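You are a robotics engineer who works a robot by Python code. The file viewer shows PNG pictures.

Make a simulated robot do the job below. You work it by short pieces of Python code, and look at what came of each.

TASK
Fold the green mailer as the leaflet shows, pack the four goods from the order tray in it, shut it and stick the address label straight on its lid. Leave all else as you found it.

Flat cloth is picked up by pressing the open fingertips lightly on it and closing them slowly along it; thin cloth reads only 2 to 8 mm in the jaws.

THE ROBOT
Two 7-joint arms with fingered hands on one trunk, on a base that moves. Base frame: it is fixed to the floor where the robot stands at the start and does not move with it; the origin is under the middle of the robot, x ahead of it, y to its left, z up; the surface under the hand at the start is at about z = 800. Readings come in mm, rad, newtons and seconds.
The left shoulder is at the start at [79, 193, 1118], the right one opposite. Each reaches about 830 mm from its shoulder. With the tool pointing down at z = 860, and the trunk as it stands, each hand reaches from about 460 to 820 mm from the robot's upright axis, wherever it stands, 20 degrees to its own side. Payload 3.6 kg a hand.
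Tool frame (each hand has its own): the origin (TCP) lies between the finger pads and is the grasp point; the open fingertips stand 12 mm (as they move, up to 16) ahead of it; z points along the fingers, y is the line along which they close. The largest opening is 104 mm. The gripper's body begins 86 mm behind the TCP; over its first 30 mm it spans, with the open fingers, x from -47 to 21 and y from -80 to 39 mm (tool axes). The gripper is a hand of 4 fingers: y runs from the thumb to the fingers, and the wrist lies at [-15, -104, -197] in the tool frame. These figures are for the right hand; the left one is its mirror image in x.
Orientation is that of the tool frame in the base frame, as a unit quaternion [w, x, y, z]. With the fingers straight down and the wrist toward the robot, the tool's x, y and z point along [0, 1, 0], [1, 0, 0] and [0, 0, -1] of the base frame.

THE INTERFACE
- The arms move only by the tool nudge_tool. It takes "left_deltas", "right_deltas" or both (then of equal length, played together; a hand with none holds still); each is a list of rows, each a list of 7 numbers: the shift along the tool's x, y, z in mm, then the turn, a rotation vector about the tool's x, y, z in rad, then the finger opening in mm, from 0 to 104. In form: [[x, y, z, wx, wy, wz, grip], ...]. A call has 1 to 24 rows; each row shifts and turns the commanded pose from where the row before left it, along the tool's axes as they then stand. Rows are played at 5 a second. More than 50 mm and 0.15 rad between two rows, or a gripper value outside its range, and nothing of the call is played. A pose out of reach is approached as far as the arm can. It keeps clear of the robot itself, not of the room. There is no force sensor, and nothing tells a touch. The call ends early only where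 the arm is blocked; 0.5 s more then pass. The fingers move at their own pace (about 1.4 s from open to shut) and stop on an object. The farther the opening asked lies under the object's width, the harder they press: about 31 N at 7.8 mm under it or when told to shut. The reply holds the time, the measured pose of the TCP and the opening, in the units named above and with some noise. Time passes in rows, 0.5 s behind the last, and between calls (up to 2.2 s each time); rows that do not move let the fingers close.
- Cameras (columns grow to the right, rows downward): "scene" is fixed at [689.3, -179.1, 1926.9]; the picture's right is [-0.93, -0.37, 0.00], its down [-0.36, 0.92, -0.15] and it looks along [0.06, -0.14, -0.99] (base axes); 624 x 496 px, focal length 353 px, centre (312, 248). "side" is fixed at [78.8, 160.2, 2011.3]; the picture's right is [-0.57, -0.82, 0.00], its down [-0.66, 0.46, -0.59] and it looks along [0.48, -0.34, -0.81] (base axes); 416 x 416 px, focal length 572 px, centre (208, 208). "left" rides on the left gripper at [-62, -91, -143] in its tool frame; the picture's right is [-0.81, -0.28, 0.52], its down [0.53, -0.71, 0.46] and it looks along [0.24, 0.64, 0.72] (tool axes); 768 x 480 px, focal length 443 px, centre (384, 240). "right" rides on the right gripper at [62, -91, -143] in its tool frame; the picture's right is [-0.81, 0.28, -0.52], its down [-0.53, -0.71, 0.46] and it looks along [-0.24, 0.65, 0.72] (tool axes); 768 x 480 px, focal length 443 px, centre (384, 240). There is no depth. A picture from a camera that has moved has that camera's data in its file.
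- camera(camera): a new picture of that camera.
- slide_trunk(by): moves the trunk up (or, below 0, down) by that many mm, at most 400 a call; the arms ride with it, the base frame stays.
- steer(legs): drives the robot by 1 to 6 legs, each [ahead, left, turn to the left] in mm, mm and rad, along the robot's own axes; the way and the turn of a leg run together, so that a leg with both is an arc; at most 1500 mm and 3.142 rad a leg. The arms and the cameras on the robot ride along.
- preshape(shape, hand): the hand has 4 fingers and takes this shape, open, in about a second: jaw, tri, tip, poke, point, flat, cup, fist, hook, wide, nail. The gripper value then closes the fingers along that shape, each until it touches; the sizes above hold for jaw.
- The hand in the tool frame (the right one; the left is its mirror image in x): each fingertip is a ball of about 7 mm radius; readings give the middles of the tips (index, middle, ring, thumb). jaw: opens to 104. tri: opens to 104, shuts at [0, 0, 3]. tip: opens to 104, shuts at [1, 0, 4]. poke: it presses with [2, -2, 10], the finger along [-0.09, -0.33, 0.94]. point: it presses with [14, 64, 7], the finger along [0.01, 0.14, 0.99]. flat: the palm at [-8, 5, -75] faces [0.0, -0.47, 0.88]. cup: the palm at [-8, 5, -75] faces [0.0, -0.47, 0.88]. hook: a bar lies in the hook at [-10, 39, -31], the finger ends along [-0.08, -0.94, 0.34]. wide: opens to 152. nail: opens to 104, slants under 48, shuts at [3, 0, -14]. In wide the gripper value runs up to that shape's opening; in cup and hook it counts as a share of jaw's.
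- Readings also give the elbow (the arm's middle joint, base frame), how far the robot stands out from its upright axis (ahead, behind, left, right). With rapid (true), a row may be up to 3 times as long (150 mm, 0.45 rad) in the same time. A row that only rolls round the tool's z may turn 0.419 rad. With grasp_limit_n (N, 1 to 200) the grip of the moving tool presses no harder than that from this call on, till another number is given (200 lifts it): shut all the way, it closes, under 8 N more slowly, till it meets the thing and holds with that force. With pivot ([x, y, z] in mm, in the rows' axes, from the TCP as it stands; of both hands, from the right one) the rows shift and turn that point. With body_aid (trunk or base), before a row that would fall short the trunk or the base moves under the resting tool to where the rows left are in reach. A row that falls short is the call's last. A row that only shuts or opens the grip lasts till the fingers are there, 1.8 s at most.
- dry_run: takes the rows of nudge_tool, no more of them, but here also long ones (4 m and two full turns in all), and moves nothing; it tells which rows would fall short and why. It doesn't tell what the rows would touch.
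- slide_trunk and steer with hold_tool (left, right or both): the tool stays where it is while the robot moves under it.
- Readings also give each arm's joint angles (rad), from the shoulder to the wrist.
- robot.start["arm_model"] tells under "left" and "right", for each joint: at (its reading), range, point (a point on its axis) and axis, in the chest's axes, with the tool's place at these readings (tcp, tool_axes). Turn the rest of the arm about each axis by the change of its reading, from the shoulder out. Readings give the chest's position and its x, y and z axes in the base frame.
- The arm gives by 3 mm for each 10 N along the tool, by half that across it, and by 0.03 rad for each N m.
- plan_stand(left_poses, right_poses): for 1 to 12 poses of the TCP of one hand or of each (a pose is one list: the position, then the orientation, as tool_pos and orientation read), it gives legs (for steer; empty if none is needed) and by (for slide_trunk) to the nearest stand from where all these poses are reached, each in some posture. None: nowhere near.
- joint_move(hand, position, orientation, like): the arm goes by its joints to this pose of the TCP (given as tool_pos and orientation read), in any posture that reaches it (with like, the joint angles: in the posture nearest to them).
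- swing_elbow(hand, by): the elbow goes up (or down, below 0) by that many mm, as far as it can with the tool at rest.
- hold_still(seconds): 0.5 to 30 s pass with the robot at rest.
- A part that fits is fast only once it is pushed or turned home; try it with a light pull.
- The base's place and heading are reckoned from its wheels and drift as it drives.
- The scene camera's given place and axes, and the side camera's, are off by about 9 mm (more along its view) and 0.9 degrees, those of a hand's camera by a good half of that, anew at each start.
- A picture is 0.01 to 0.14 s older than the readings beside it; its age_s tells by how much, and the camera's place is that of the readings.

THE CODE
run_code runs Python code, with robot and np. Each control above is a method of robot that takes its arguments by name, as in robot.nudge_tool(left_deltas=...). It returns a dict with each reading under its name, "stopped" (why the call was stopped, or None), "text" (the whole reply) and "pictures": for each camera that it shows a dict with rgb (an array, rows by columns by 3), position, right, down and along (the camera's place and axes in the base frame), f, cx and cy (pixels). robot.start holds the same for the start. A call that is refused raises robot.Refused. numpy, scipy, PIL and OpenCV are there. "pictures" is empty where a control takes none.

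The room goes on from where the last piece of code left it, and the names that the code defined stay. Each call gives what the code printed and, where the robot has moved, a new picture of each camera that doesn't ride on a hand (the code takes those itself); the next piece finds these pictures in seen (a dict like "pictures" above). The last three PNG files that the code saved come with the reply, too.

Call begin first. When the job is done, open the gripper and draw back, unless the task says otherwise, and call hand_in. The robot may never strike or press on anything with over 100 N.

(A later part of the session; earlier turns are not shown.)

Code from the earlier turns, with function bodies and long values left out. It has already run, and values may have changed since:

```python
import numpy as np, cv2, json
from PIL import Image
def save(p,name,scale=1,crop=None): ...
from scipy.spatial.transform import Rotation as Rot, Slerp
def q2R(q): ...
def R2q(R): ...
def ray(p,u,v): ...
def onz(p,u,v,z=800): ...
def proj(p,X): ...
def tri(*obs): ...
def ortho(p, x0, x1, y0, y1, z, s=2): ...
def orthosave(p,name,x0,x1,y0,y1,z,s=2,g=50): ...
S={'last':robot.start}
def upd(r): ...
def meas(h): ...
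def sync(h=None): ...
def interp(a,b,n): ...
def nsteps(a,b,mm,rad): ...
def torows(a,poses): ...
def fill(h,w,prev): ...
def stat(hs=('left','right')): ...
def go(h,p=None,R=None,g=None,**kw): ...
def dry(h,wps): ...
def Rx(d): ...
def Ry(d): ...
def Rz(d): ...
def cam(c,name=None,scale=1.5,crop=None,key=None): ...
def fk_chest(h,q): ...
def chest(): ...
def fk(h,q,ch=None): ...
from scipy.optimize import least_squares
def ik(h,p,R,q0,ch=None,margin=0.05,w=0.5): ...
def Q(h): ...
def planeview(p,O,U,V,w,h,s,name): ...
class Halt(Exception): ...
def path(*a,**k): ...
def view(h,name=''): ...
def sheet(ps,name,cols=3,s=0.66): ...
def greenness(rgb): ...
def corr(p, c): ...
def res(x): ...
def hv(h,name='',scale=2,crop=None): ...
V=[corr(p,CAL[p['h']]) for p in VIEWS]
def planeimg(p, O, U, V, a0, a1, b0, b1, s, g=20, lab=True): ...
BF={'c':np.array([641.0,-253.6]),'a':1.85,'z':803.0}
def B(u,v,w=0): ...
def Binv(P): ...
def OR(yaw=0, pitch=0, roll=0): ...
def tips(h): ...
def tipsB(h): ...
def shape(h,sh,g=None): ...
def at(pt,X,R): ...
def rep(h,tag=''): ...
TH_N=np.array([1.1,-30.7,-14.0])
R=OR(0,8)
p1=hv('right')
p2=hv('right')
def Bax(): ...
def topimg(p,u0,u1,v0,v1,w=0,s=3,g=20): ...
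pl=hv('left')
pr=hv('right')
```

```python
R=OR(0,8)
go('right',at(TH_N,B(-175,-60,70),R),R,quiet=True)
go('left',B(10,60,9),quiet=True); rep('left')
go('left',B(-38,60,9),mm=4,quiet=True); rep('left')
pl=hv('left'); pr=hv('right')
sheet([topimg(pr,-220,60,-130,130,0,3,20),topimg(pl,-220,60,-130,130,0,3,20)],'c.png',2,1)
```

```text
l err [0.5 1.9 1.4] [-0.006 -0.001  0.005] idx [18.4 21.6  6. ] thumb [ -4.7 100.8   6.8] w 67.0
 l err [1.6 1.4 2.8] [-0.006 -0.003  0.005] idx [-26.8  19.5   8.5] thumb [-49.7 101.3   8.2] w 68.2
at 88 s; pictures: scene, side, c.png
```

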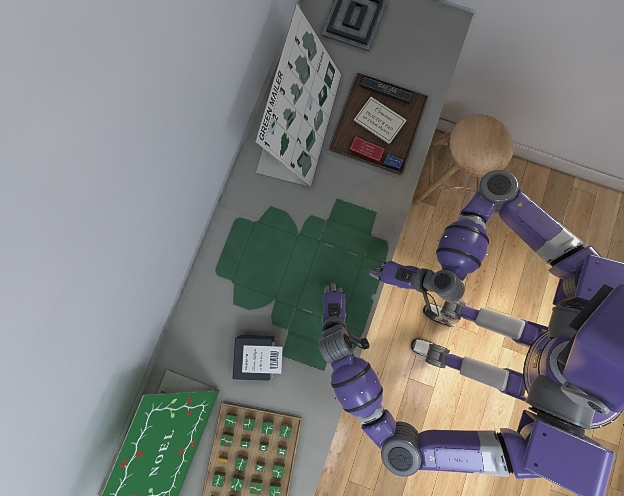

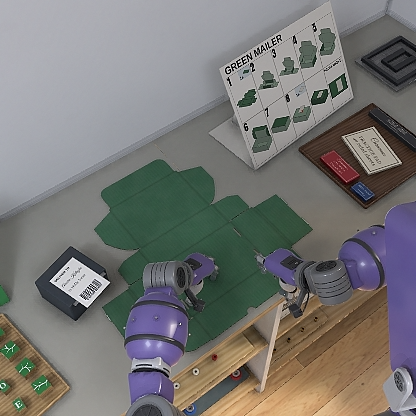

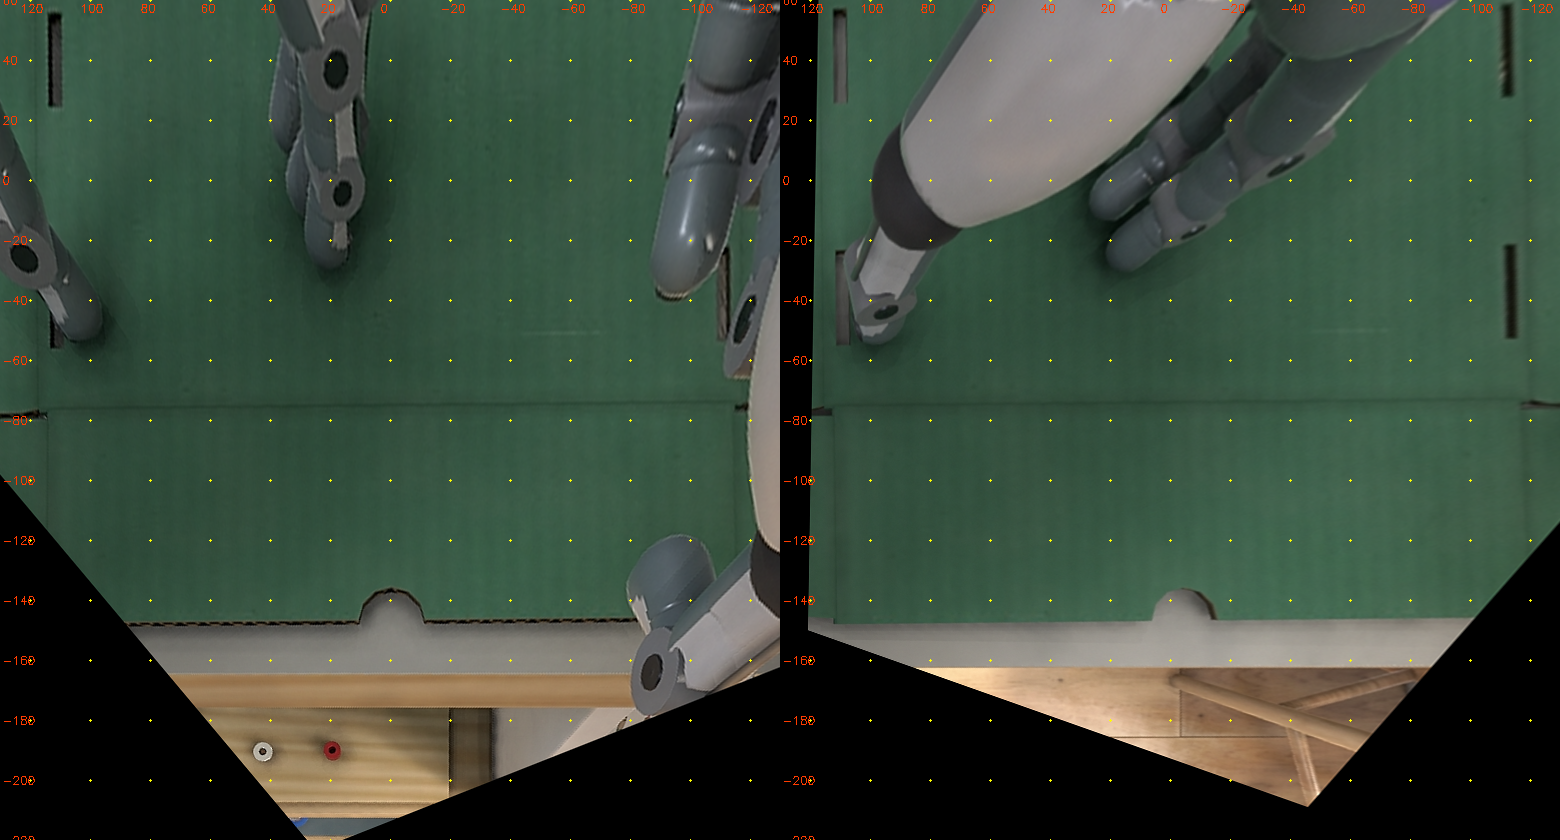

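```python
go('left',B(-38,60,35),quiet=True)
go('left',B(10,35,35),g=104,quiet=True)
go('left',B(10,35,18),quiet=True); print(S['last']['left_fingertips'])
for w in [14,12,10,8,7,6]:
    go('left',B(10,35,w),quiet=True); rep('left',w)
go('left',B(-10,35,6),mm=4,quiet=True); rep('left')
pl=hv('left'); pr=hv('right')
sheet([topimg(pr,-220,60,-130,130,0,3,20),topimg(pl,-220,60,-130,130,0,3,20)],'c.png',2,1)
```

```text
[[-6.4, 57.8, 3.2], [11.0, 58.8, 4.1], [28.4, 59.0, 0.2], [-0.1, -60.2, 1.8]]
14 l err [-1.9  2.4 -0.9] [-0.003  0.004  0.001] idx [ 22. -19.  10.] thumb [-12.5  94.   11.2] w 98.7
12 l err [ 1.3  0.1 -0.5] [-0.003  0.004  0.001] idx [ 25.1 -21.4   8.4] thumb [-9.4 91.6  9.6] w 98.6
10 l err [ 1.4 -0.   1.2] [-0.006 -0.001  0.005] idx [ 25.5 -21.5   8.3] thumb [-9.5 91.4  9. ] w 98.6
8 l err [ 1.4 -0.1  3.1] [-0.009 -0.006  0.005] idx [ 25.5 -21.6   8.5] thumb [-9.5 91.3  8.7] w 98.8
7 l err [ 1.8 -0.   4. ] [-0.011 -0.006  0.005] idx [ 25.9 -21.5   8.5] thumb [-9.1 91.3  8.4] w 98.8
6 l err [0.4 1.  5.4] [-0.017 -0.007  0.003] idx [ 24.4 -20.5   9.3] thumb [-10.4  92.4   8.5] w 98.7
 l err [-0.1  1.   3.9] [-0.011 -0.008  0.005] idx [  4.  -20.4   7.4] thumb [-31.   92.4   7.3] w 98.5
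at 94 s; pictures: scene, side, c.png
```

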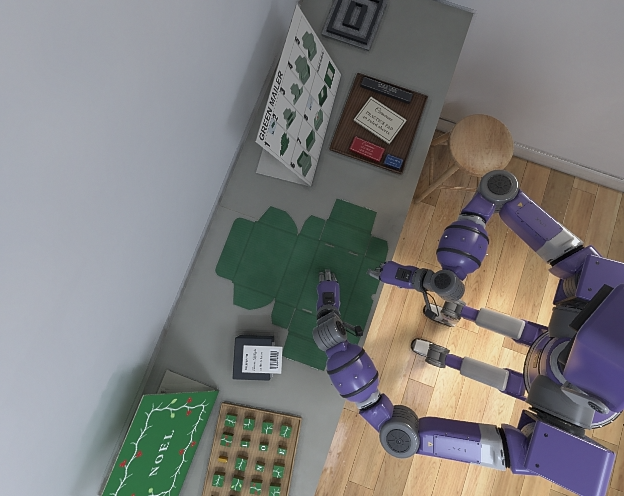

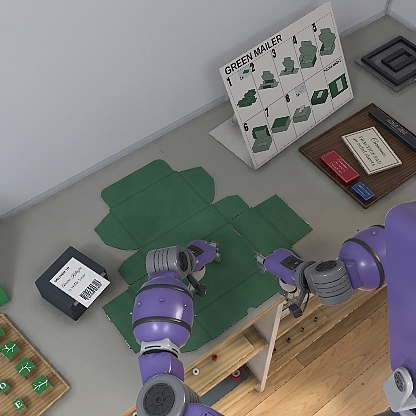

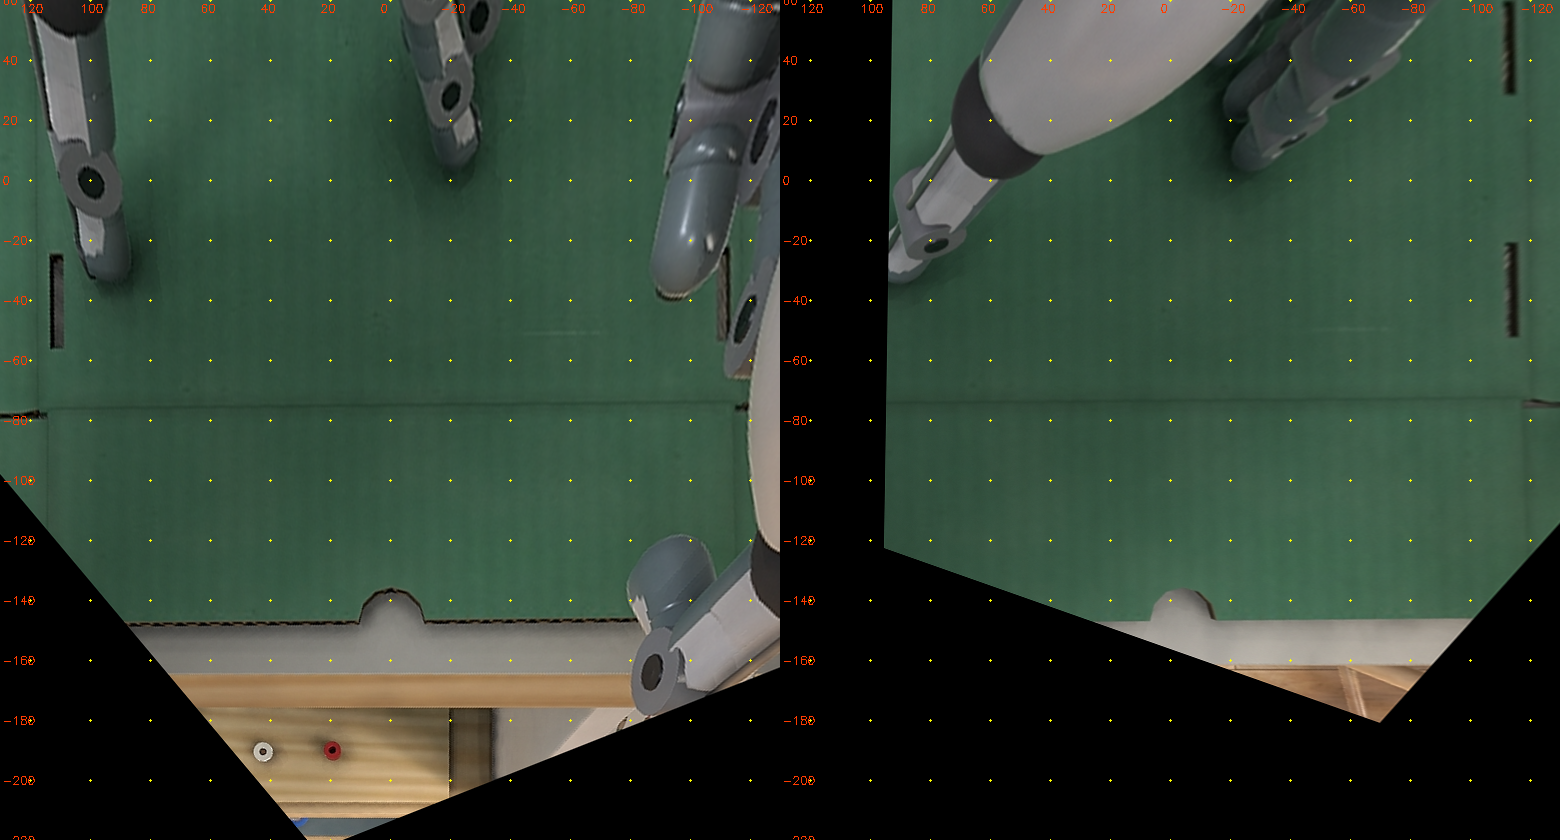

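```python
go('left',B(-10,35,90),quiet=True)
BF['c']=B(1.5,-0.5)[:2]; BF['a']=2.35
go('right',B(-60,-150,120),OR(0,15),quiet=True)
shape('left','poke',0); shape('right','poke',0)
print(S['last']['left_fingertips'],S['last']['right_fingertips'])
PK={'right':np.array([3.2,4.1,4.1]),'left':np.array([-3.2,4.1,4.1])}
RLh=OR(-12,22); RRh=OR(5,22)
path(L=[(at(PK['left'],B(60,120,110),RLh),RLh),(at(PK['left'],B(161,153,60),RLh),RLh)],Rr=[(at(PK['right'],B(60,-150,110),RRh),RRh),(at(PK['right'],B(161,-153,60),RRh),RRh)])
path(L=[(at(PK['left'],B(161,153,18),RLh),RLh)],Rr=[(at(PK['right'],B(161,-153,18),RRh),RRh)],mm=12,quiet=True)
rep('left');rep('right')
pl=hv('left'); pr=hv('right'); sheet([pl,pr],'a.png',2,1)
```

```text
[[-1.6, 0.6, 2.9], [9.2, -3.8, -46.9], [24.7, -6.9, -54.8], [-5.5, -2.9, -40.9]] [[2.7, 1.1, 2.7], [-8.7, -4.1, -46.4], [-24.9, -6.4, -54.8], [6.3, -3.1, -40.7]]
left pos [790.2 -88.9 864.4] err [-2.2  1.6 -0.9] rot err [-0.002  0.004  0.001] w 0.2 poke elbow [355.4, 55.3, 1021.2] q [1.759, 0.489, -1.196, 0.991, 0.768, -0.588, 0.511]
right pos [ 806.3 -401.3  863.1] err [ 1.5  2.9 -2.2] rot err [-0.     0.002  0.006] w 0.1 poke elbow [373.1, -542.8, 1048.2] q [1.874, 0.389, -1.436, 0.871, 0.763, -0.534, 0.723]
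 l err [-2.2 -0.2 -2.3] [-0.     0.003  0.001] idx [155.5 155.3  15.5] thumb [135.6 155.5  54.9] w 0.2
 r err [-1.5  1.   0. ] [-0.001 -0.003  0.003] idx [ 156.3 -152.7   18.2] thumb [ 135.8 -150.9   56.8] w 0.1
at 106 s; pictures: scene, side, a.png
```

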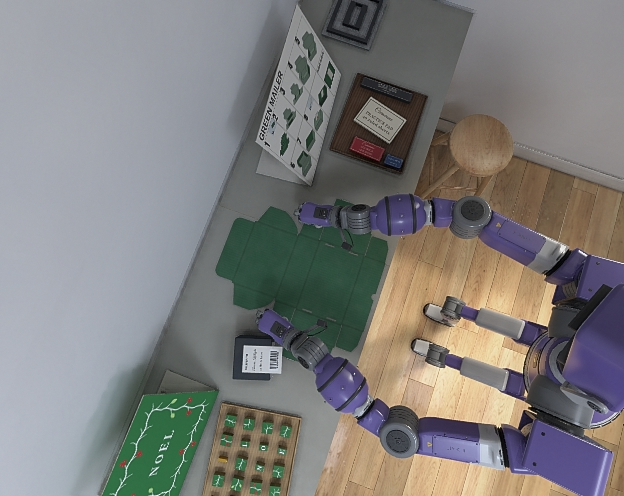

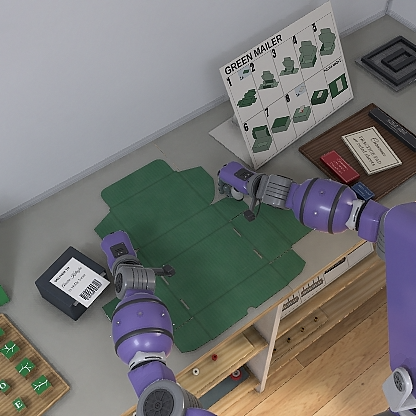

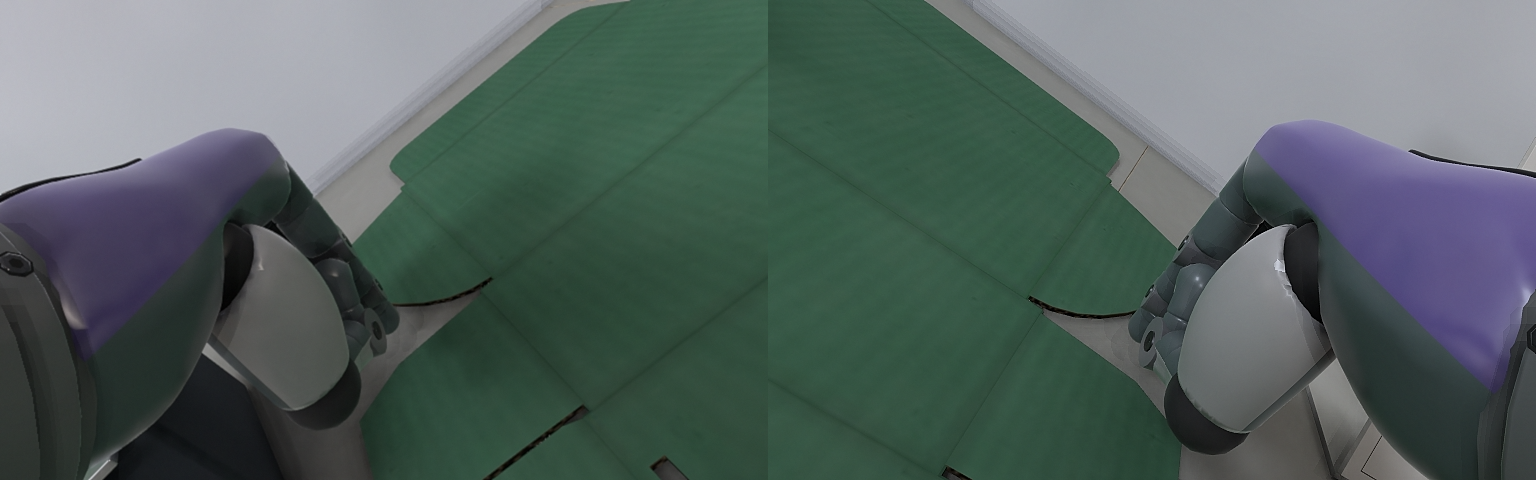

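```python
PK={'right':np.array([2.7,1.1,2.7]),'left':np.array([-1.6,0.6,2.9])}
def both(l,r,**k): return path(L=[l],Rr=[r],**k)
for w in [10,8,6,5,4,3,2]:
    both((at(PK['left'],B(159,153,w),RLh),),(at(PK['right'],B(159,-153,w),RRh),),quiet=True); rep('left',w); rep('right',w)
```

```text
10 l err [-3.  -0.2 -1.9] [-0.     0.003  0.001] idx [156.  152.9   8.1] thumb [136.1 153.2  47.5] w 0.2
10 r err [-1.   0.7  0.2] [-0.001  0.     0.003] idx [ 158.  -152.2   10.2] thumb [ 137.7 -150.4   48.9] w 0.1
8 l err [-0.5  1.9 -1.7] [-0.     0.003  0.001] idx [158.6 154.9   6.3] thumb [138.7 155.2  45.7] w 0.2
8 r err [-0.9  0.6  0.2] [-0.001  0.     0.003] idx [ 158.1 -152.3    8.2] thumb [ 137.7 -150.5   46.9] w 0.1
6 l err [-1.1  1.   0.6] [-0.     0.003  0.001] idx [158.  154.1   6.6] thumb [138.1 154.3  46. ] w 0.2
6 r err [0.6 1.2 0.5] [-0.001  0.     0.003] idx [ 159.7 -151.8    6.5] thumb [ 139.3 -150.    45.2] w 0.1
5 l err [-2.   0.7 -0.1] [-0.001  0.003  0.002] idx [157.1 153.8   4.9] thumb [137.1 154.   44.3] w 0.2
5 r err [ 0.4  1.6 -0.6] [-0.001  0.     0.003] idx [ 159.5 -151.4    4.4] thumb [ 139.1 -149.6   43.1] w 0.1
4 l err [-0.4  0.8 -0.8] [-0.002  0.002  0.001] idx [158.7 153.8   3.2] thumb [138.7 154.1  42.6] w 0.2
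4 r err [0.1 1.3 0.2] [-0.001  0.     0.003] idx [ 159.2 -151.7    4.2] thumb [ 138.8 -149.9   42.9] w 0.1
3 l err [-0.6  0.7 -0.2] [-0.002  0.002  0.001] idx [158.5 153.7   2.8] thumb [138.5 154.1  42.2] w 0.2
3 r err [0.  1.4 0.7] [-0.001 -0.003  0.004] idx [ 159.1 -151.6    3.7] thumb [ 138.6 -149.8   42.3] w 0.1
2 l err [-1.9  1.   1.8] [-0.002 -0.001  0.002] idx [157.7 154.    3.2] thumb [137.1 154.4  43.1] w 0.2
2 r err [0.2 1.8 2.2] [-0.001 -0.006  0.004] idx [ 159.1 -152.1    4.4] thumb [ 138.7 -149.4   42.8] w 0.1
at 111 s; pictures: scene, side
```

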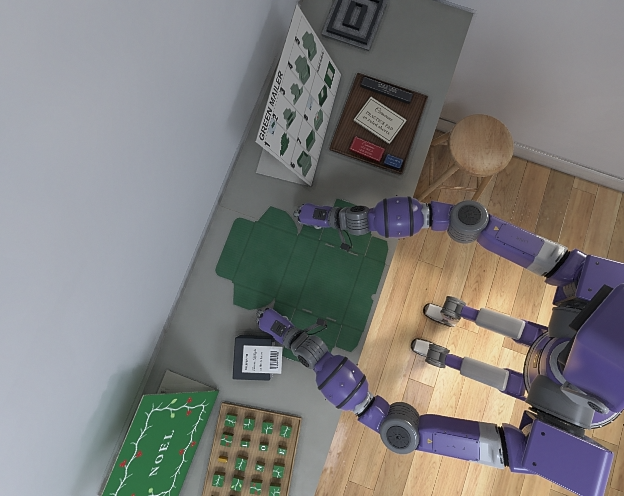

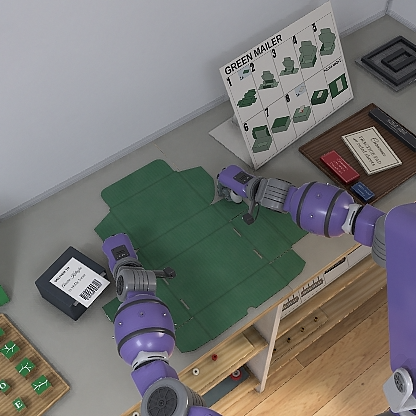

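```python
for u in [148,125,101]:
    both((at(PK['left'],B(u+1,153,2.5),RLh),),(at(PK['right'],B(u-1,-154,2.5),RRh),),mm=4,quiet=True); rep('left',u); rep('right',u)
pl=hv('left'); pr=hv('right'); sheet([pl,pr],'a.png',2,1)
```

```text
148 l err [-2.7  1.3  0.4] [-0.002 -0.001  0.002] idx [149.6 153.2   4.4] thumb [126.3 154.7  42.2] w 0.2
148 r err [1.6 2.2 1.3] [-0.001 -0.005  0.005] idx [ 150.8 -152.5    3.2] thumb [ 128.  -150.1   42.4] w 0.1
125 l err [-2.1  1.   0.2] [-0.005  0.002  0.   ] idx [120.5 153.    2.6] thumb [104.  154.5  42.1] w 0.2
125 r err [ 0.3  0.8 -0.2] [ 0.001 -0.002  0.006] idx [ 123.2 -154.9    0.9] thumb [ 102.6 -151.4   40.6] w 0.1
101 l err [-0.6  1.9  0.4] [-0.002  0.004  0.001] idx [ 98.  154.    2.8] thumb [ 81.6 155.3  42.3] w 0.2
101 r err [-0.1  0.3  1.1] [-0.002 -0.003  0.007] idx [ 103.1 -154.6    3. ] thumb [  79.5 -152.1   42.5] w 0.1
at 115 s; pictures: scene, side, a.png
```

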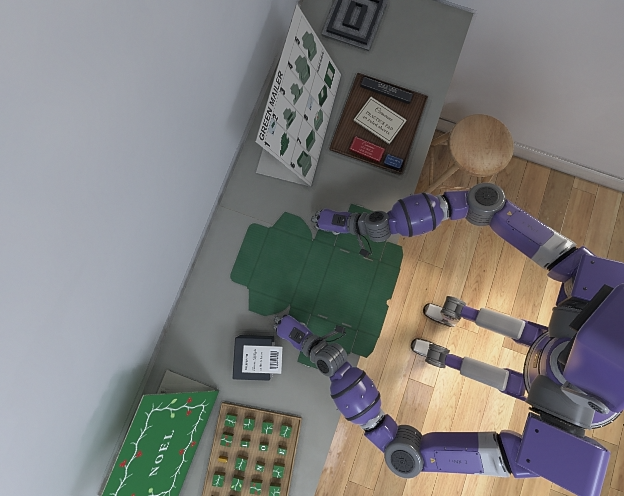

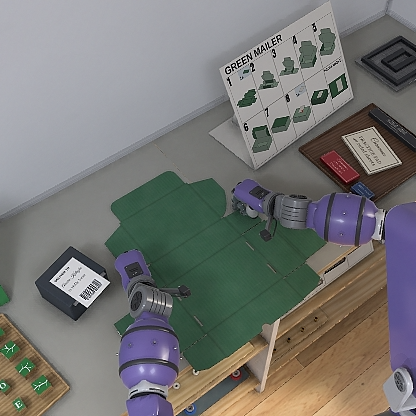

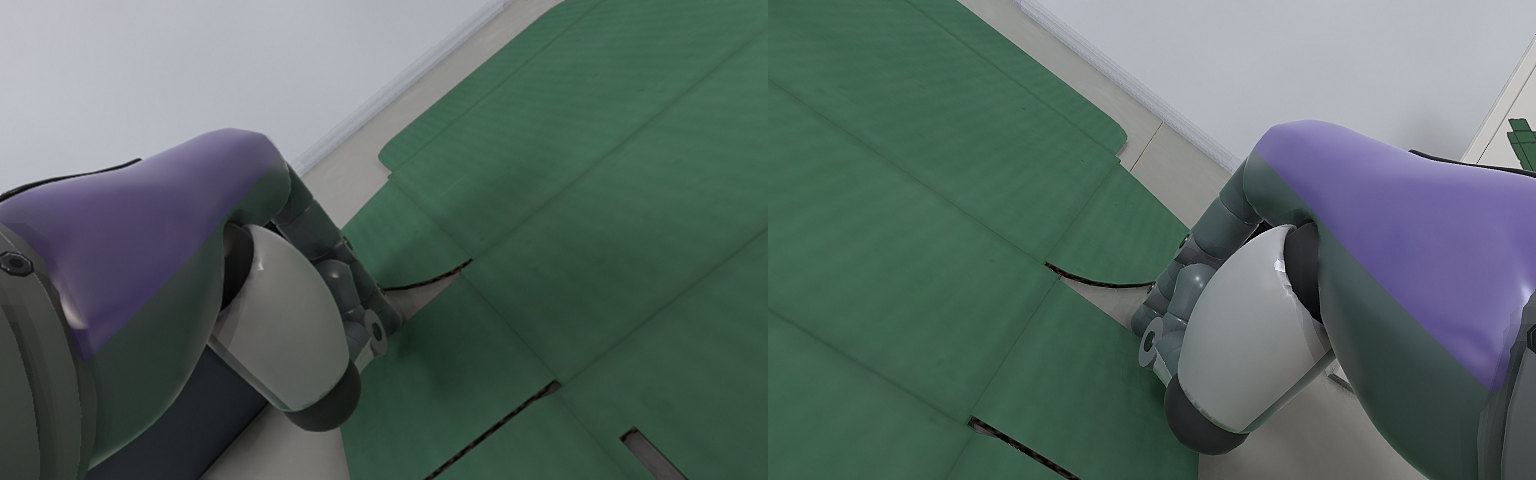

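```python
both((at(PK['left'],B(106,153,4),RLh),),(at(PK['right'],B(104,-154,4),RRh),),quiet=True)
both((at(PK['left'],B(106,153,90),RLh),),(at(PK['right'],B(104,-154,90),RRh),),quiet=True)
both((B(-20,130,130),OR(-20,10)),(B(-20,-130,130),OR(20,10)),quiet=True)
BF['c']=B(-50,0)[:2]
# panel: parent, hinge point, hinge axis (positive folds up), polygon
PAN={}
PAN['base']=(None,None,None,[(-76.4,-117.5),(76.4,-117.5),(76.4,117.5),(-76.4,117.5)])
PAN['F']=('base',(-76.4,0),(0,1,0),[(-76.4,-115),(-149,-115),(-149,-11),(-139,-6),(-139,6),(-149,11),(-149,115),(-76.4,115)])
PAN['K']=('base',(76.4,0),(0,-1,0),[(76.4,-115),(149.2,-115),(149.2,115),(76.4,115)])
PAN['lid']=('K',(149.2,0),(0,-1,0),[(149.2,-107.5),(298.6,-107.5),(298.6,107.5),(149.2,107.5)])
PAN['T']=('lid',(298.6,0),(0,-1,0),[(298.6,-102.5),(343,-102.5),(358.5,-96),(365,-80),(365,80),(358.5,96),(343,102.5),(298.6,102.5)])
for n,s_ in (('L',1),('R',-1)):
    ear=[(78.5,115),(79,184),(82,187),(131,187),(143.5,162),(147,115)]
    PAN['eF'+n]=('F',(0,115*s_),(s_,0,0),[(-a,b*s_) for a,b in ear])
    PAN['eK'+n]=('K',(0,115*s_),(s_,0,0),[(a,b*s_) for a,b in ear])
    PAN['w'+n]=('lid',(0,107.5*s_),(s_,0,0),[(a,b*s_) for a,b in [(151,107.5),(154,122),(166,138),(188,156),(214,170.5),(269,170.5),(291,107.5)]])
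    PAN['S'+n]=('base',(0,117.5*s_),(s_,0,0),[(a,b*s_) for a,b in [(-78,117.5),(-78,191.3),(78,191.3),(78,117.5)]])
    PAN['D'+n]=('S'+n,(0,191.3*s_),(s_,0,0),[(a,b*s_) for a,b in [(-73.5,191.3),(-73.5,198),(73.5,198),(73.5,191.3)]])
    PAN['I'+n]=('D'+n,(0,198*s_),(s_,0,0),[(a,b*s_) for a,b in [(-73.5,198),(-71,268.5),(-54,268.5),(-53,272),(-28,272),(-27,268.5),(27,268.5),(28,272),(53,272),(54,268.5),(71,268.5),(73.5,198)]])
ANG={k:0.0 for k in PAN}
def PT(n,ang=None):
    ang=ang or ANG
    par,hp,ax,_=PAN[n]
    if par is None: return np.eye(4)
    Rm=Rot.from_rotvec(np.array(ax,float)*np.radians(ang[n])).as_matrix(); h=np.array([hp[0],hp[1],-1.0])
    T=np.eye(4);T[:3,:3]=Rm;T[:3,3]=h-Rm@h
    return PT(par,ang)@T
def PP(n,u,v,w=0,ang=None): return (PT(n,ang)@np.array([u,v,w,1.]))[:3]
def overlay(p,ang=None,scale=2,names=None,col=(255,255,0)):
    im=cv2.resize(np.asarray(p['rgb']).astype(np.uint8),None,fx=scale,fy=scale,interpolation=cv2.INTER_CUBIC)
    polys=[[B(*PP(n,u,v,0,ang)) for u,v in PAN[n][3]] for n in (names or PAN)]
    polys+=[[B(a*40.4+c,b*111.4+d) for c,d in ((-15.5,-2.4),(15.5,-2.4),(15.5,2.4),(-15.5,2.4))] for a in (1,-1) for b in (1,-1)]
    for pl_ in polys:
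        for i in range(len(pl_)):
            a,b=pl_[i],pl_[(i+1)%len(pl_)]
            if min((a-p['position'])@p['along'],(b-p['position'])@p['along'])<20: continue
            A_,B_=proj(p,a)*scale-0.5,proj(p,b)*scale-0.5
            L_=np.linalg.norm(B_-A_); k=max(1,int(L_/7))
            if k>600: continue
            for t in range(k+1):
                c=A_+(B_-A_)*t/k
                if 0<=c[0]<im.shape[1]-1 and 0<=c[1]<im.shape[0]-1: cv2.circle(im,(int(round(c[0])),int(round(c[1]))),1,col,-1)
    return im
def findslots(p,rad=32):
    g=cv2.GaussianBlur(greenness(p['rgb']),(0,0),0.6); out=[]
    for a in (1,-1):
      for b in (1,-1):
        X=B(a*40.4,b*111.4,0.5)
        if (X-p['position'])@p['along']<30: continue
        u,v=proj(p,X)
        if not(10<u<758 and 10<v<470): continue
        u0,v0=int(u),int(v); x0,y0=max(0,u0-80),max(0,v0-80)
        w=g[y0:v0+80,x0:u0+80]; med=np.percentile(w,70)
        n,lab,st,ce=cv2.connectedComponentsWithStats((w<med*0.55).astype(np.uint8)); best=None
        for k in range(1,n):
            x,y,ww,hh,ar=st[k]
            if ar<25 or ar>1600 or x==0 or y==0 or x+ww==w.shape[1] or y+hh==w.shape[0]: continue
            d=np.hypot(ce[k][0]+x0-u,ce[k][1]+y0-v)
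            if d<rad and (best is None or d<best[0]): best=(d,ce[k]+[x0+0.5,y0+0.5])
        if best: out.append((np.array([a*40.4,b*111.4]),onz(p,*best[1],BF['z']+0.5)[:2]))
    return out
def locate(ps,apply=True,rad=32):
    o=sum([findslots(p,rad) for p in ps],[])
    def f(x):
        a=np.radians(x[2]); M=np.array([[np.cos(a),-np.sin(a)],[np.sin(a),np.cos(a)]])
        return np.ravel([x[:2]+M@m-X for m,X in o])
    s=least_squares(f,np.r_[BF['c'],BF['a']]); print('blank',s.x,'n',len(o),'res',s.fun.round(1))
    if apply: BF['c']=s.x[:2]; BF['a']=s.x[2]
def show(ps,name='a.png',ang=None,scale=1,cols=2,names=None):
    sheet([overlay(p,ang,scale,names) for p in ps],name,cols,1)
pl=hv('left'); pr=hv('right'); locate([pl,pr]); show([pl,pr])
```

```text
blank [ 589.999 -255.415    2.119] n 2 res [ 0.  -0.1 -0.   0.1]
at 119 s; pictures: scene, side, a.png
```

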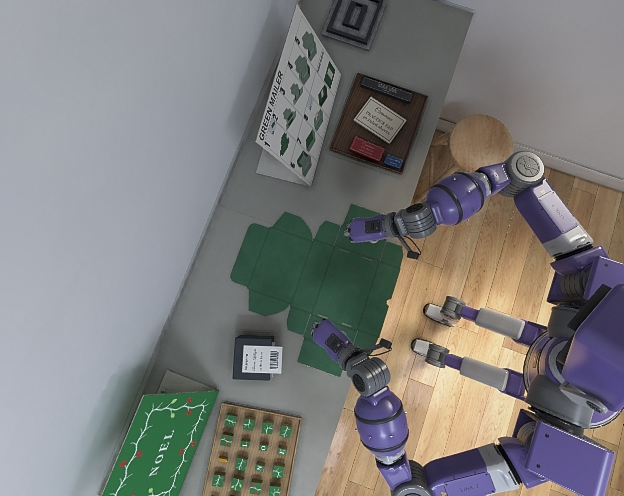

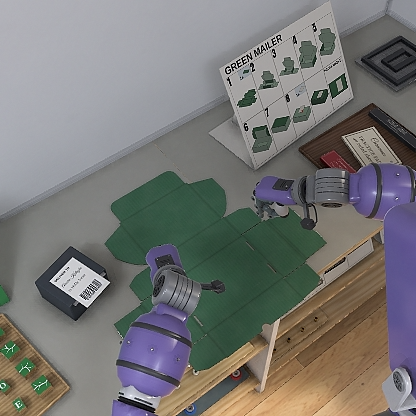

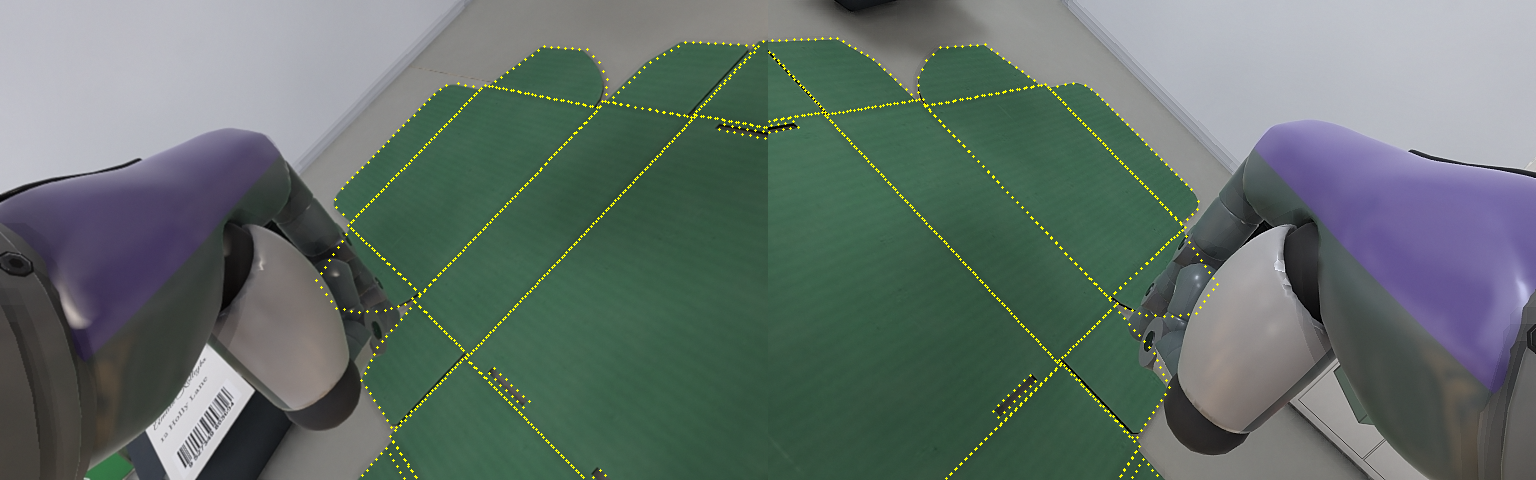

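```python
go('right',B(-100,-100,130),OR(0,15),quiet=True)
shape('left','jaw',104); shape('right','nail',48)
print(S['last']['right_fingertips'])
go('left',B(25,50,60),OR(-70),quiet=True)
go('left',B(25,50,14),mm=12,quiet=True)
go('left',B(25,50,6),mm=3,quiet=True); rep('left')
R=OR(0,28)
go('right',at(TH_N,B(-168,-65,40),R),R)
go('right',at(TH_N,B(-168,-65,-13),R),R,mm=10,quiet=True); rep('right')
pl=hv('left'); pr=hv('right'); show([pl,pr])
```

```text
[[0.5, 31.2, -13.1], [-8.7, -4.1, -46.4], [-24.9, -6.4, -54.8], [0.2, -31.6, -14.2]]
 l err [ 1.5 -0.4  4.7] [-0.013 -0.005  0.001] idx [40.2 -7.   8.9] thumb [  5.4 105.2   8.6] w 95.0
right pos [ 458.3 -328.7  845.5] err [ 0.1 -2.3  0.4] rot err [-0.002 -0.003  0.005] w 48.8 nail elbow [304.6, -640.4, 995.0] q [1.632, 0.724, -1.738, 2.429, -0.169, -1.684, 1.655]
 r err [ 0.5 -1.6  0.4] [-0.001 -0.003  0.003] idx [-113.8  -66.8   16.1] thumb [-168.5  -67.6  -12.9] w 48.8
at 133 s; pictures: scene, side, a.png
```

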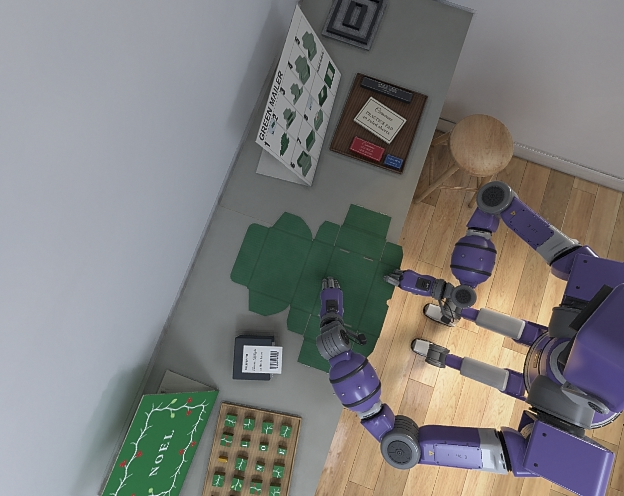

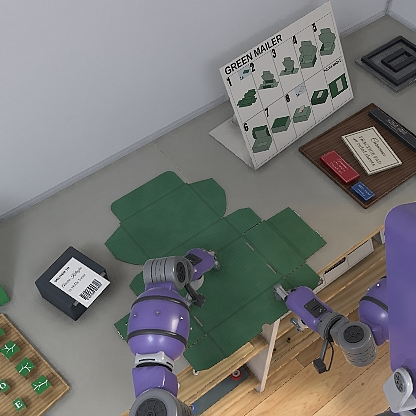

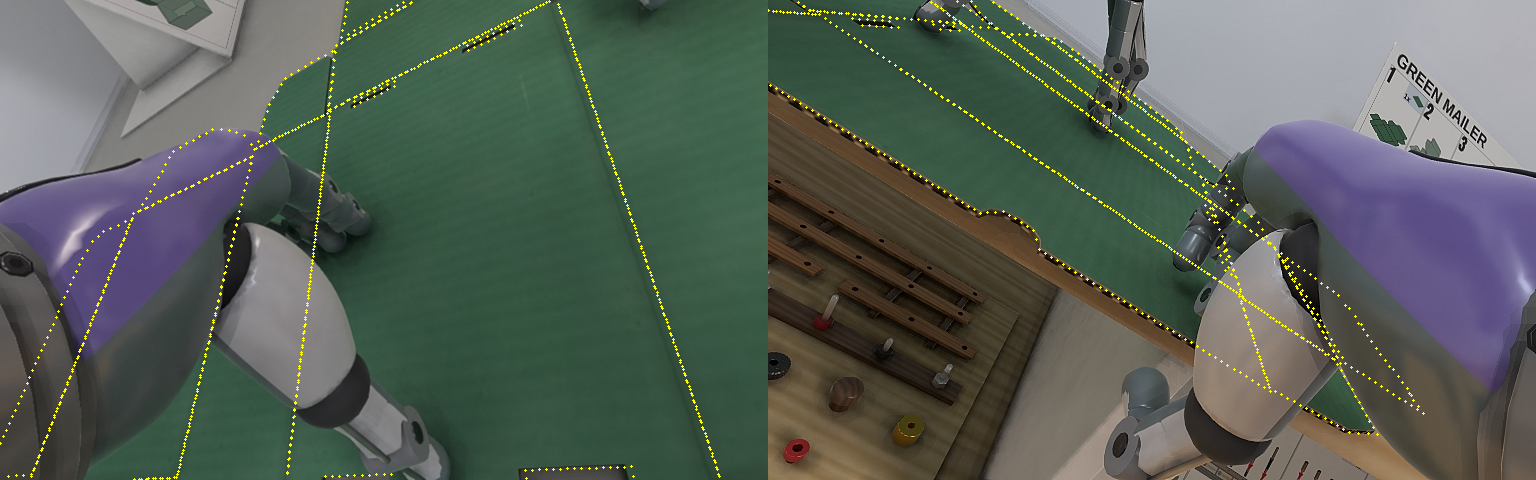

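```python
def arcF(th,r=63,off=9.5):
    t=np.radians(th); return (-76.4-r*np.cos(t)-off*np.sin(t), -1+r*np.sin(t)-off*np.cos(t))
R=OR(0,28)
go('right',at(TH_N,B(-140,-65,-13),R),R,mm=8,quiet=True)
def sweepF(ths,v=-65,pf=lambda th:28-max(0,th-20)*0.25,**k):
    wp=[]
    for th in ths:
        u,w=arcF(th,**k); R=OR(0,pf(th)); wp.append((at(TH_N,B(u,v,w),R),R))
    path(Rr=wp,quiet=True); rep('right',ths[-1]); rep('left')
sweepF([0,5,10,15,20,25,30])
ANG['F']=30; im1=overlay(hv('right'),scale=1); im2=overlay(hv('left'),scale=1)
sweepF([35,40,45,50,55,60])
ANG['F']=60; im3=overlay(hv('right'),scale=1); im4=overlay(hv('left'),scale=1)
sheet([im2,im1,im4,im3],'a.png',2,1)
```

```text
30 r err [ 0.5 -1.5 -0.9] [ 0.    -0.002  0.007] idx [-80.3 -66.6  47.7] thumb [-136.7  -66.5   20.9] w 48.1
 l err [1.5 0.1 6.5] [-0.006 -0.003  0.004] idx [40.4 -6.4 10.3] thumb [  5.1 106.2  10.8] w 94.9
60 r err [ 0.9 -1.6 -1.1] [ 0.004 -0.001  0.011] idx [-57.3 -66.7  66.6] thumb [-116.2  -66.9   48.1] w 47.5
 l err [ 1.8 -0.3  7.9] [0.002 0.002 0.006] idx [40.8 -6.8 11.2] thumb [  6.4 104.2  13.2] w 94.5
at 141 s; pictures: scene, side, a.png
```

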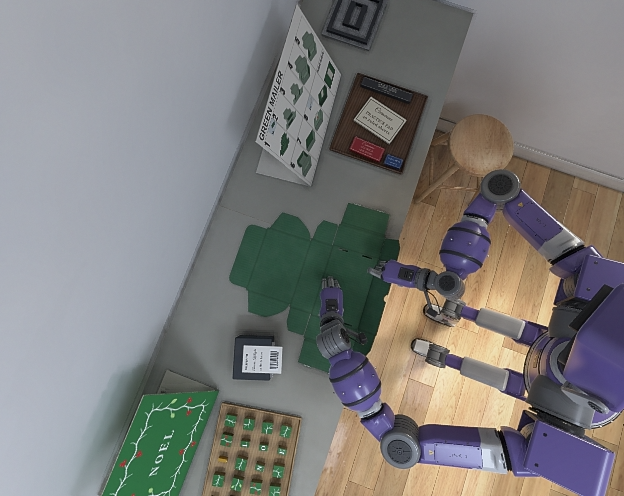

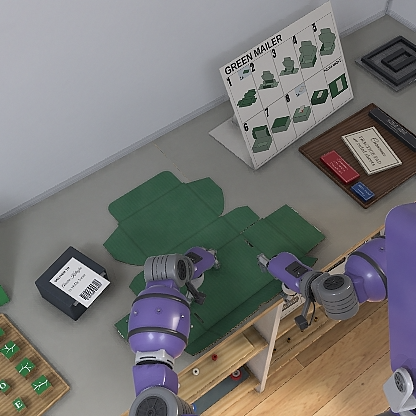

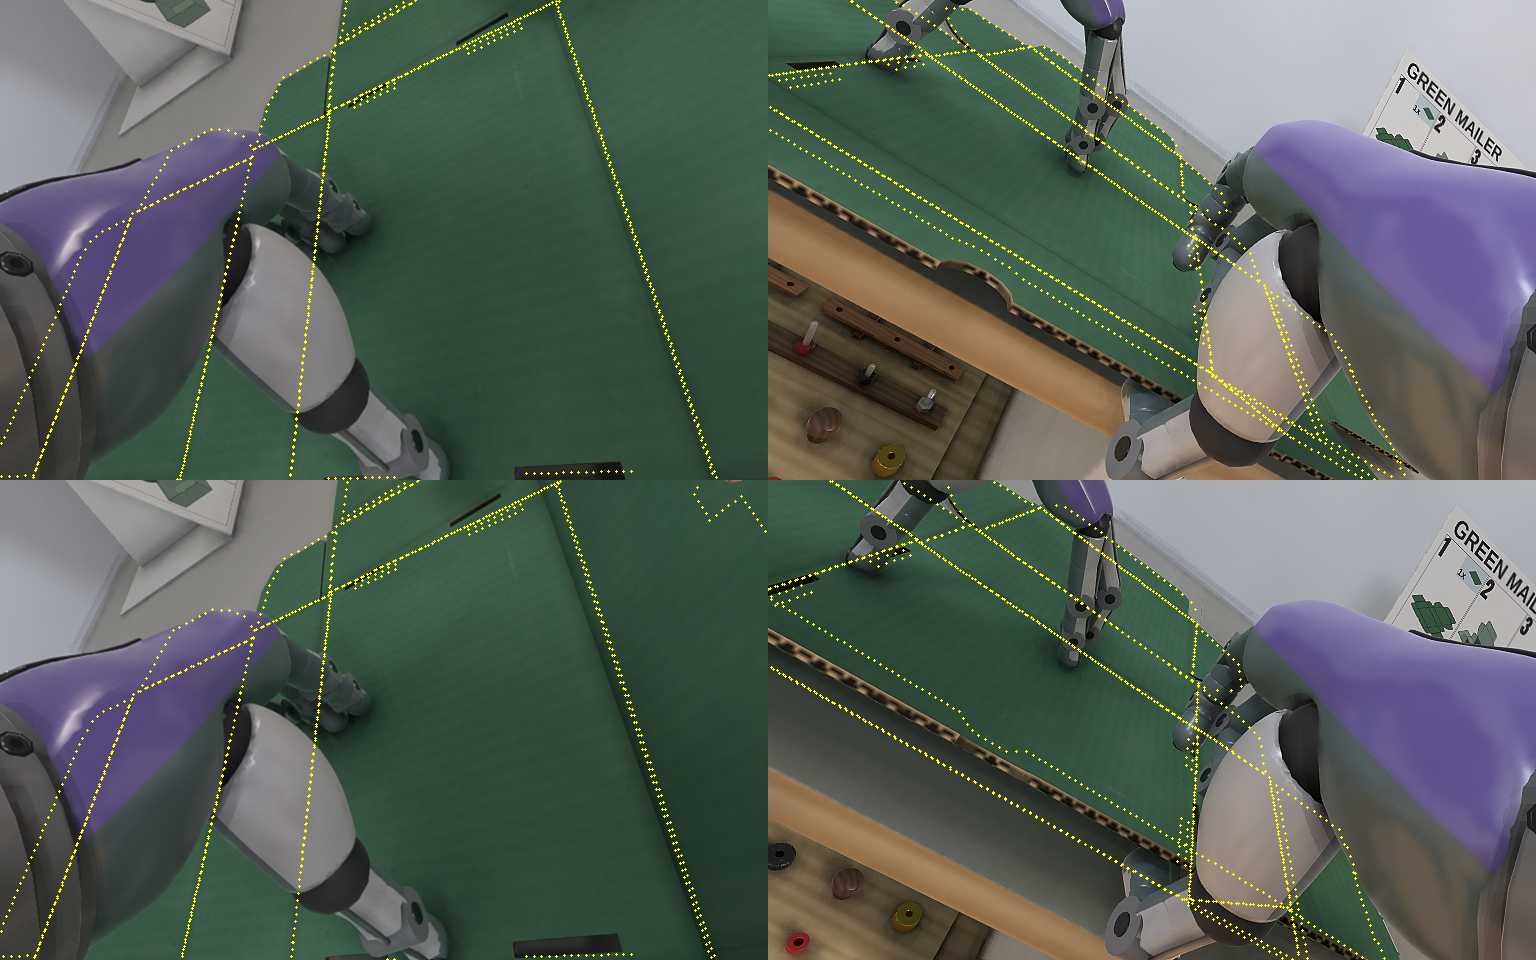

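```python
sweepF([50,40,30,20,10,0])
ANG['F']=0
pl=hv('left'); pr=hv('right'); show([pl,pr])
```

```text
0 r err [ 0.1 -1.9 -1.4] [-0.001  0.     0.004] idx [-85.5 -67.1  16.8] thumb [-140.6  -67.7  -12.6] w 48.0
 l err [0.9 0.1 4.7] [-0.015 -0.005  0.002] idx [39.7 -6.4  9. ] thumb [  6.2 100.3   7.5] w 92.9
at 145 s; pictures: scene, side, a.png
```

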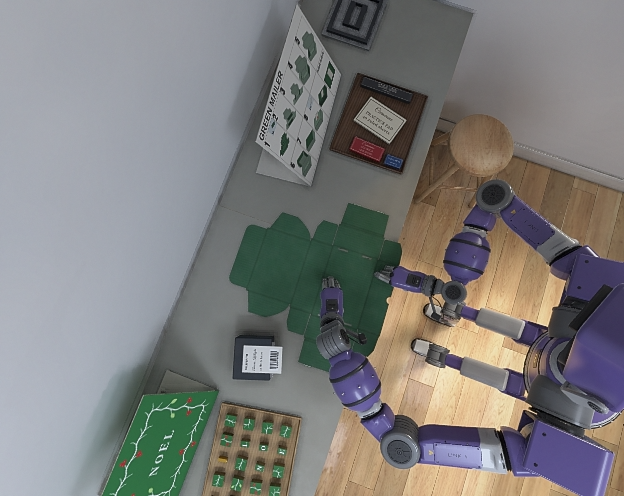

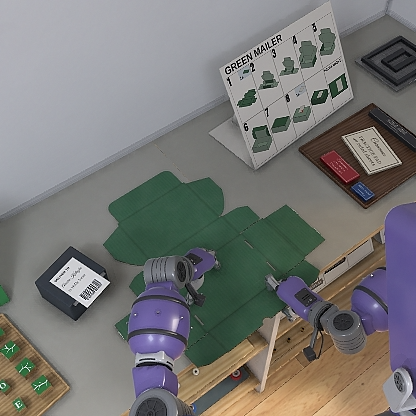

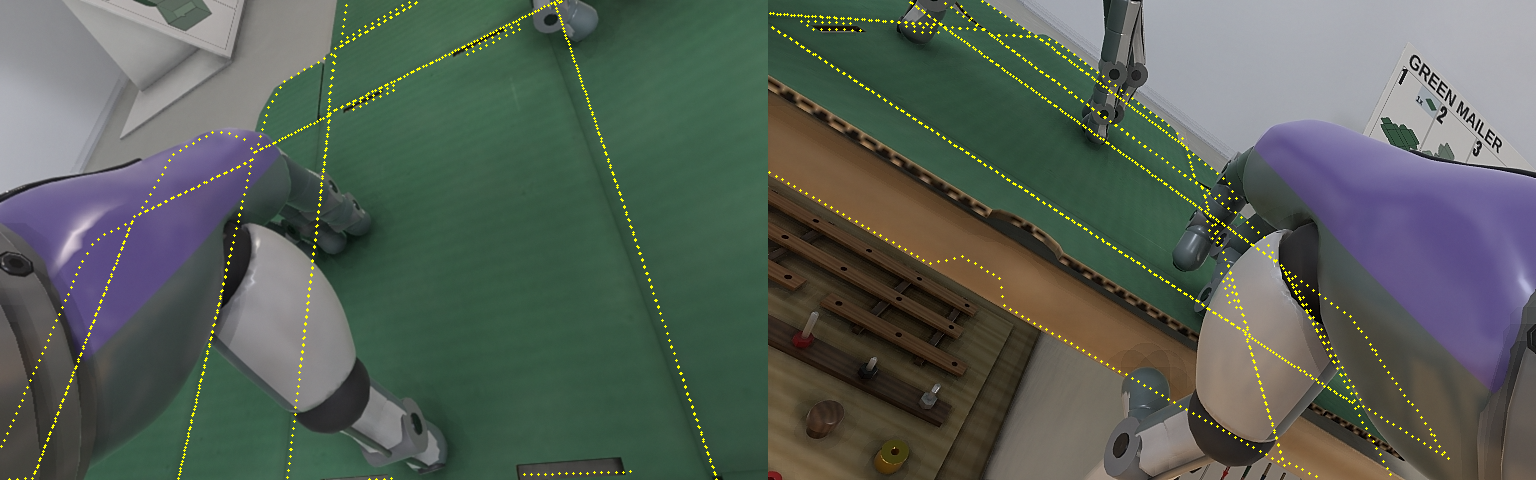

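```python
def segd(x,a,b):
    t=np.clip((x-a)@(b-a)/max((b-a)@(b-a),1e-9),0,1); return np.linalg.norm(x-a-t*(b-a))
def fitang(p,joint,panel,e0,e1,px,lo=-10,hi=190,w=0,setit=True):
    best=[]
    for a in np.arange(lo,hi,0.5):
        an=dict(ANG); an[joint]=a
        A_,B_=[proj(p,B(*PP(panel,*e,w,an))) for e in (e0,e1)]
        best.append((segd(np.array(px,float),A_,B_),a))
    d,a=min(best); print(joint,'angle',a,'resid',round(d,1))
    if setit: ANG[joint]=a
    return a
locate([pl,pr],apply=False)
go('right',at(TH_N,B(-165,-65,0),OR(0,28)),quiet=True)
go('left',B(25,50,30),quiet=True); go('left',g=90,quiet=True)
go('left',B(-38,48,30),OR(-88),g=104,quiet=True)
pl=hv('left'); pr=hv('right'); locate([pl,pr],apply=False); locate([pl],apply=False);locate([pr],apply=False)
ANG['F']=18; show([pl,pr])
```

```text
blank [ 591.995 -254.425    3.17 ] n 4 res [-3.7  2.4 -3.6  3.6  0.8  2.9  6.5 -9. ]
blank [ 594.438 -255.653    3.953] n 3 res [ 0.2  1.7 -0.9 -1.   0.7 -0.7]
blank [ 591.333 -256.516    5.4  ] n 1 res [-0. -0.]
blank [ 594.8   -254.809    4.084] n 2 res [-0.8 -0.1  0.8  0.1]
at 151 s; pictures: scene, side, a.png
```

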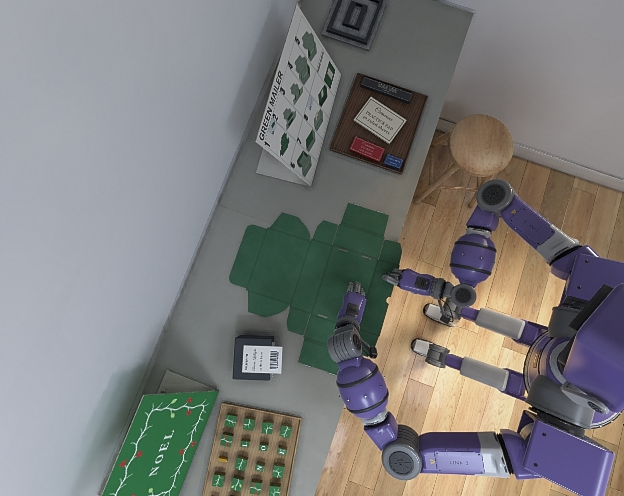

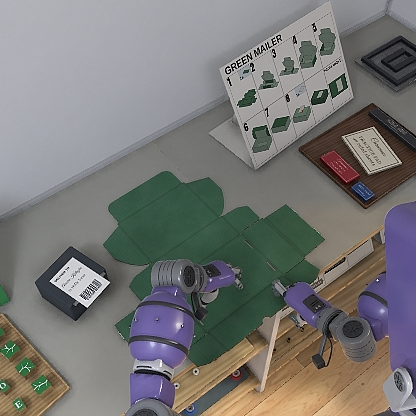

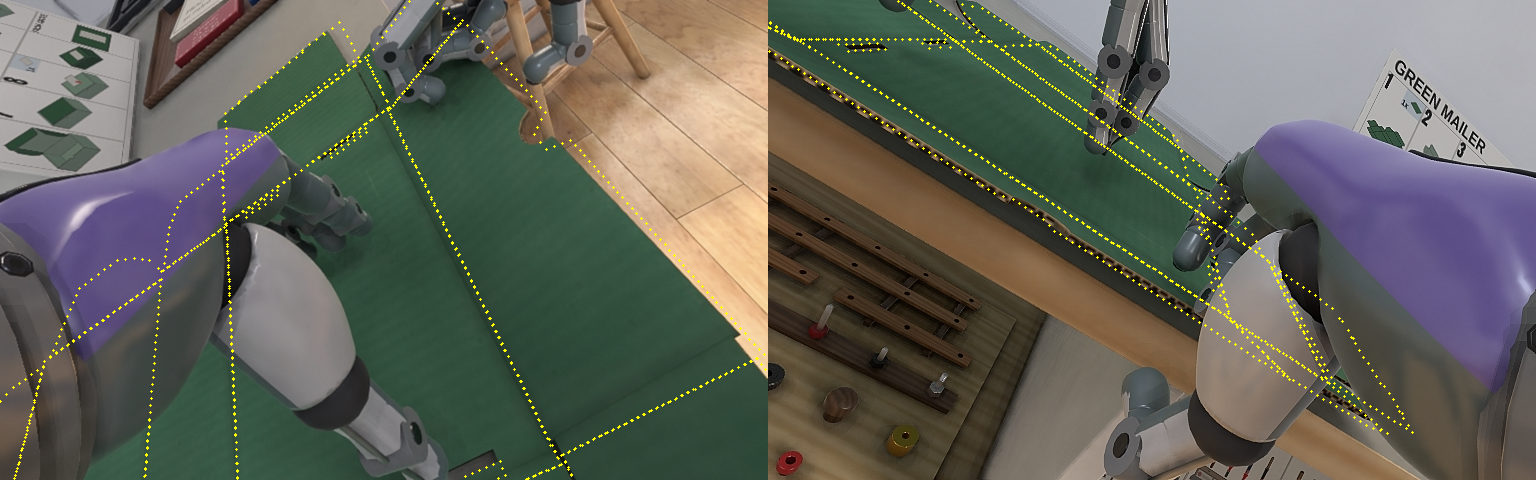

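```python
locate([pl,pr])
go('left',B(-42,46,16),OR(-90),quiet=True)
go('left',B(-42,46,5),mm=3,quiet=True); rep('left')
R=OR(0,28)
go('right',at(TH_N,B(-160,-62,-4),R),R,quiet=True)
go('right',at(TH_N,B(-140,-62,-4),R),R,mm=8,quiet=True)
sweepF(list(range(10,61,5)),v=-62)
ANG['F']=60; im1=overlay(hv('right'),scale=1); im2=overlay(hv('left'),scale=1)
sweepF(list(range(65,91,5)),v=-62)
ANG['F']=90; im3=overlay(hv('right'),scale=1); im4=overlay(hv('left'),scale=1)
sheet([im2,im1,im4,im3],'a.png',2,1)
```

```text
blank [ 594.438 -255.653    3.953] n 3 res [ 0.2  1.7 -0.9 -1.   0.7 -0.7]
 l err [-0.6 -0.1  5.2] [-0.02  -0.003  0.005] idx [-48.6 -11.5   8.2] thumb [-42.7 105.    8.1] w 95.8
60 r err [-1.2 -1.8 -2.3] [-0.    -0.001  0.005] idx [-59.4 -63.9  65.4] thumb [-118.7  -64.5   46. ] w 48.7
 l err [-0.9 -1.1  4.7] [-0.022 -0.003  0.007] idx [-48.8 -12.5   7.9] thumb [-43.7 101.9   6.3] w 94.9
90 r err [-1.  -0.8  0.3] [ 0.003 -0.002  0.009] idx [-27.  -62.9  73.5] thumb [-88.3 -63.7  61.8] w 48.0
 l err [-0.7 -0.6  6.1] [-0.022 -0.005  0.007] idx [-48.6 -12.    9.2] thumb [-44.6 101.6   7.4] w 96.1
at 163 s; pictures: scene, side, a.png
```

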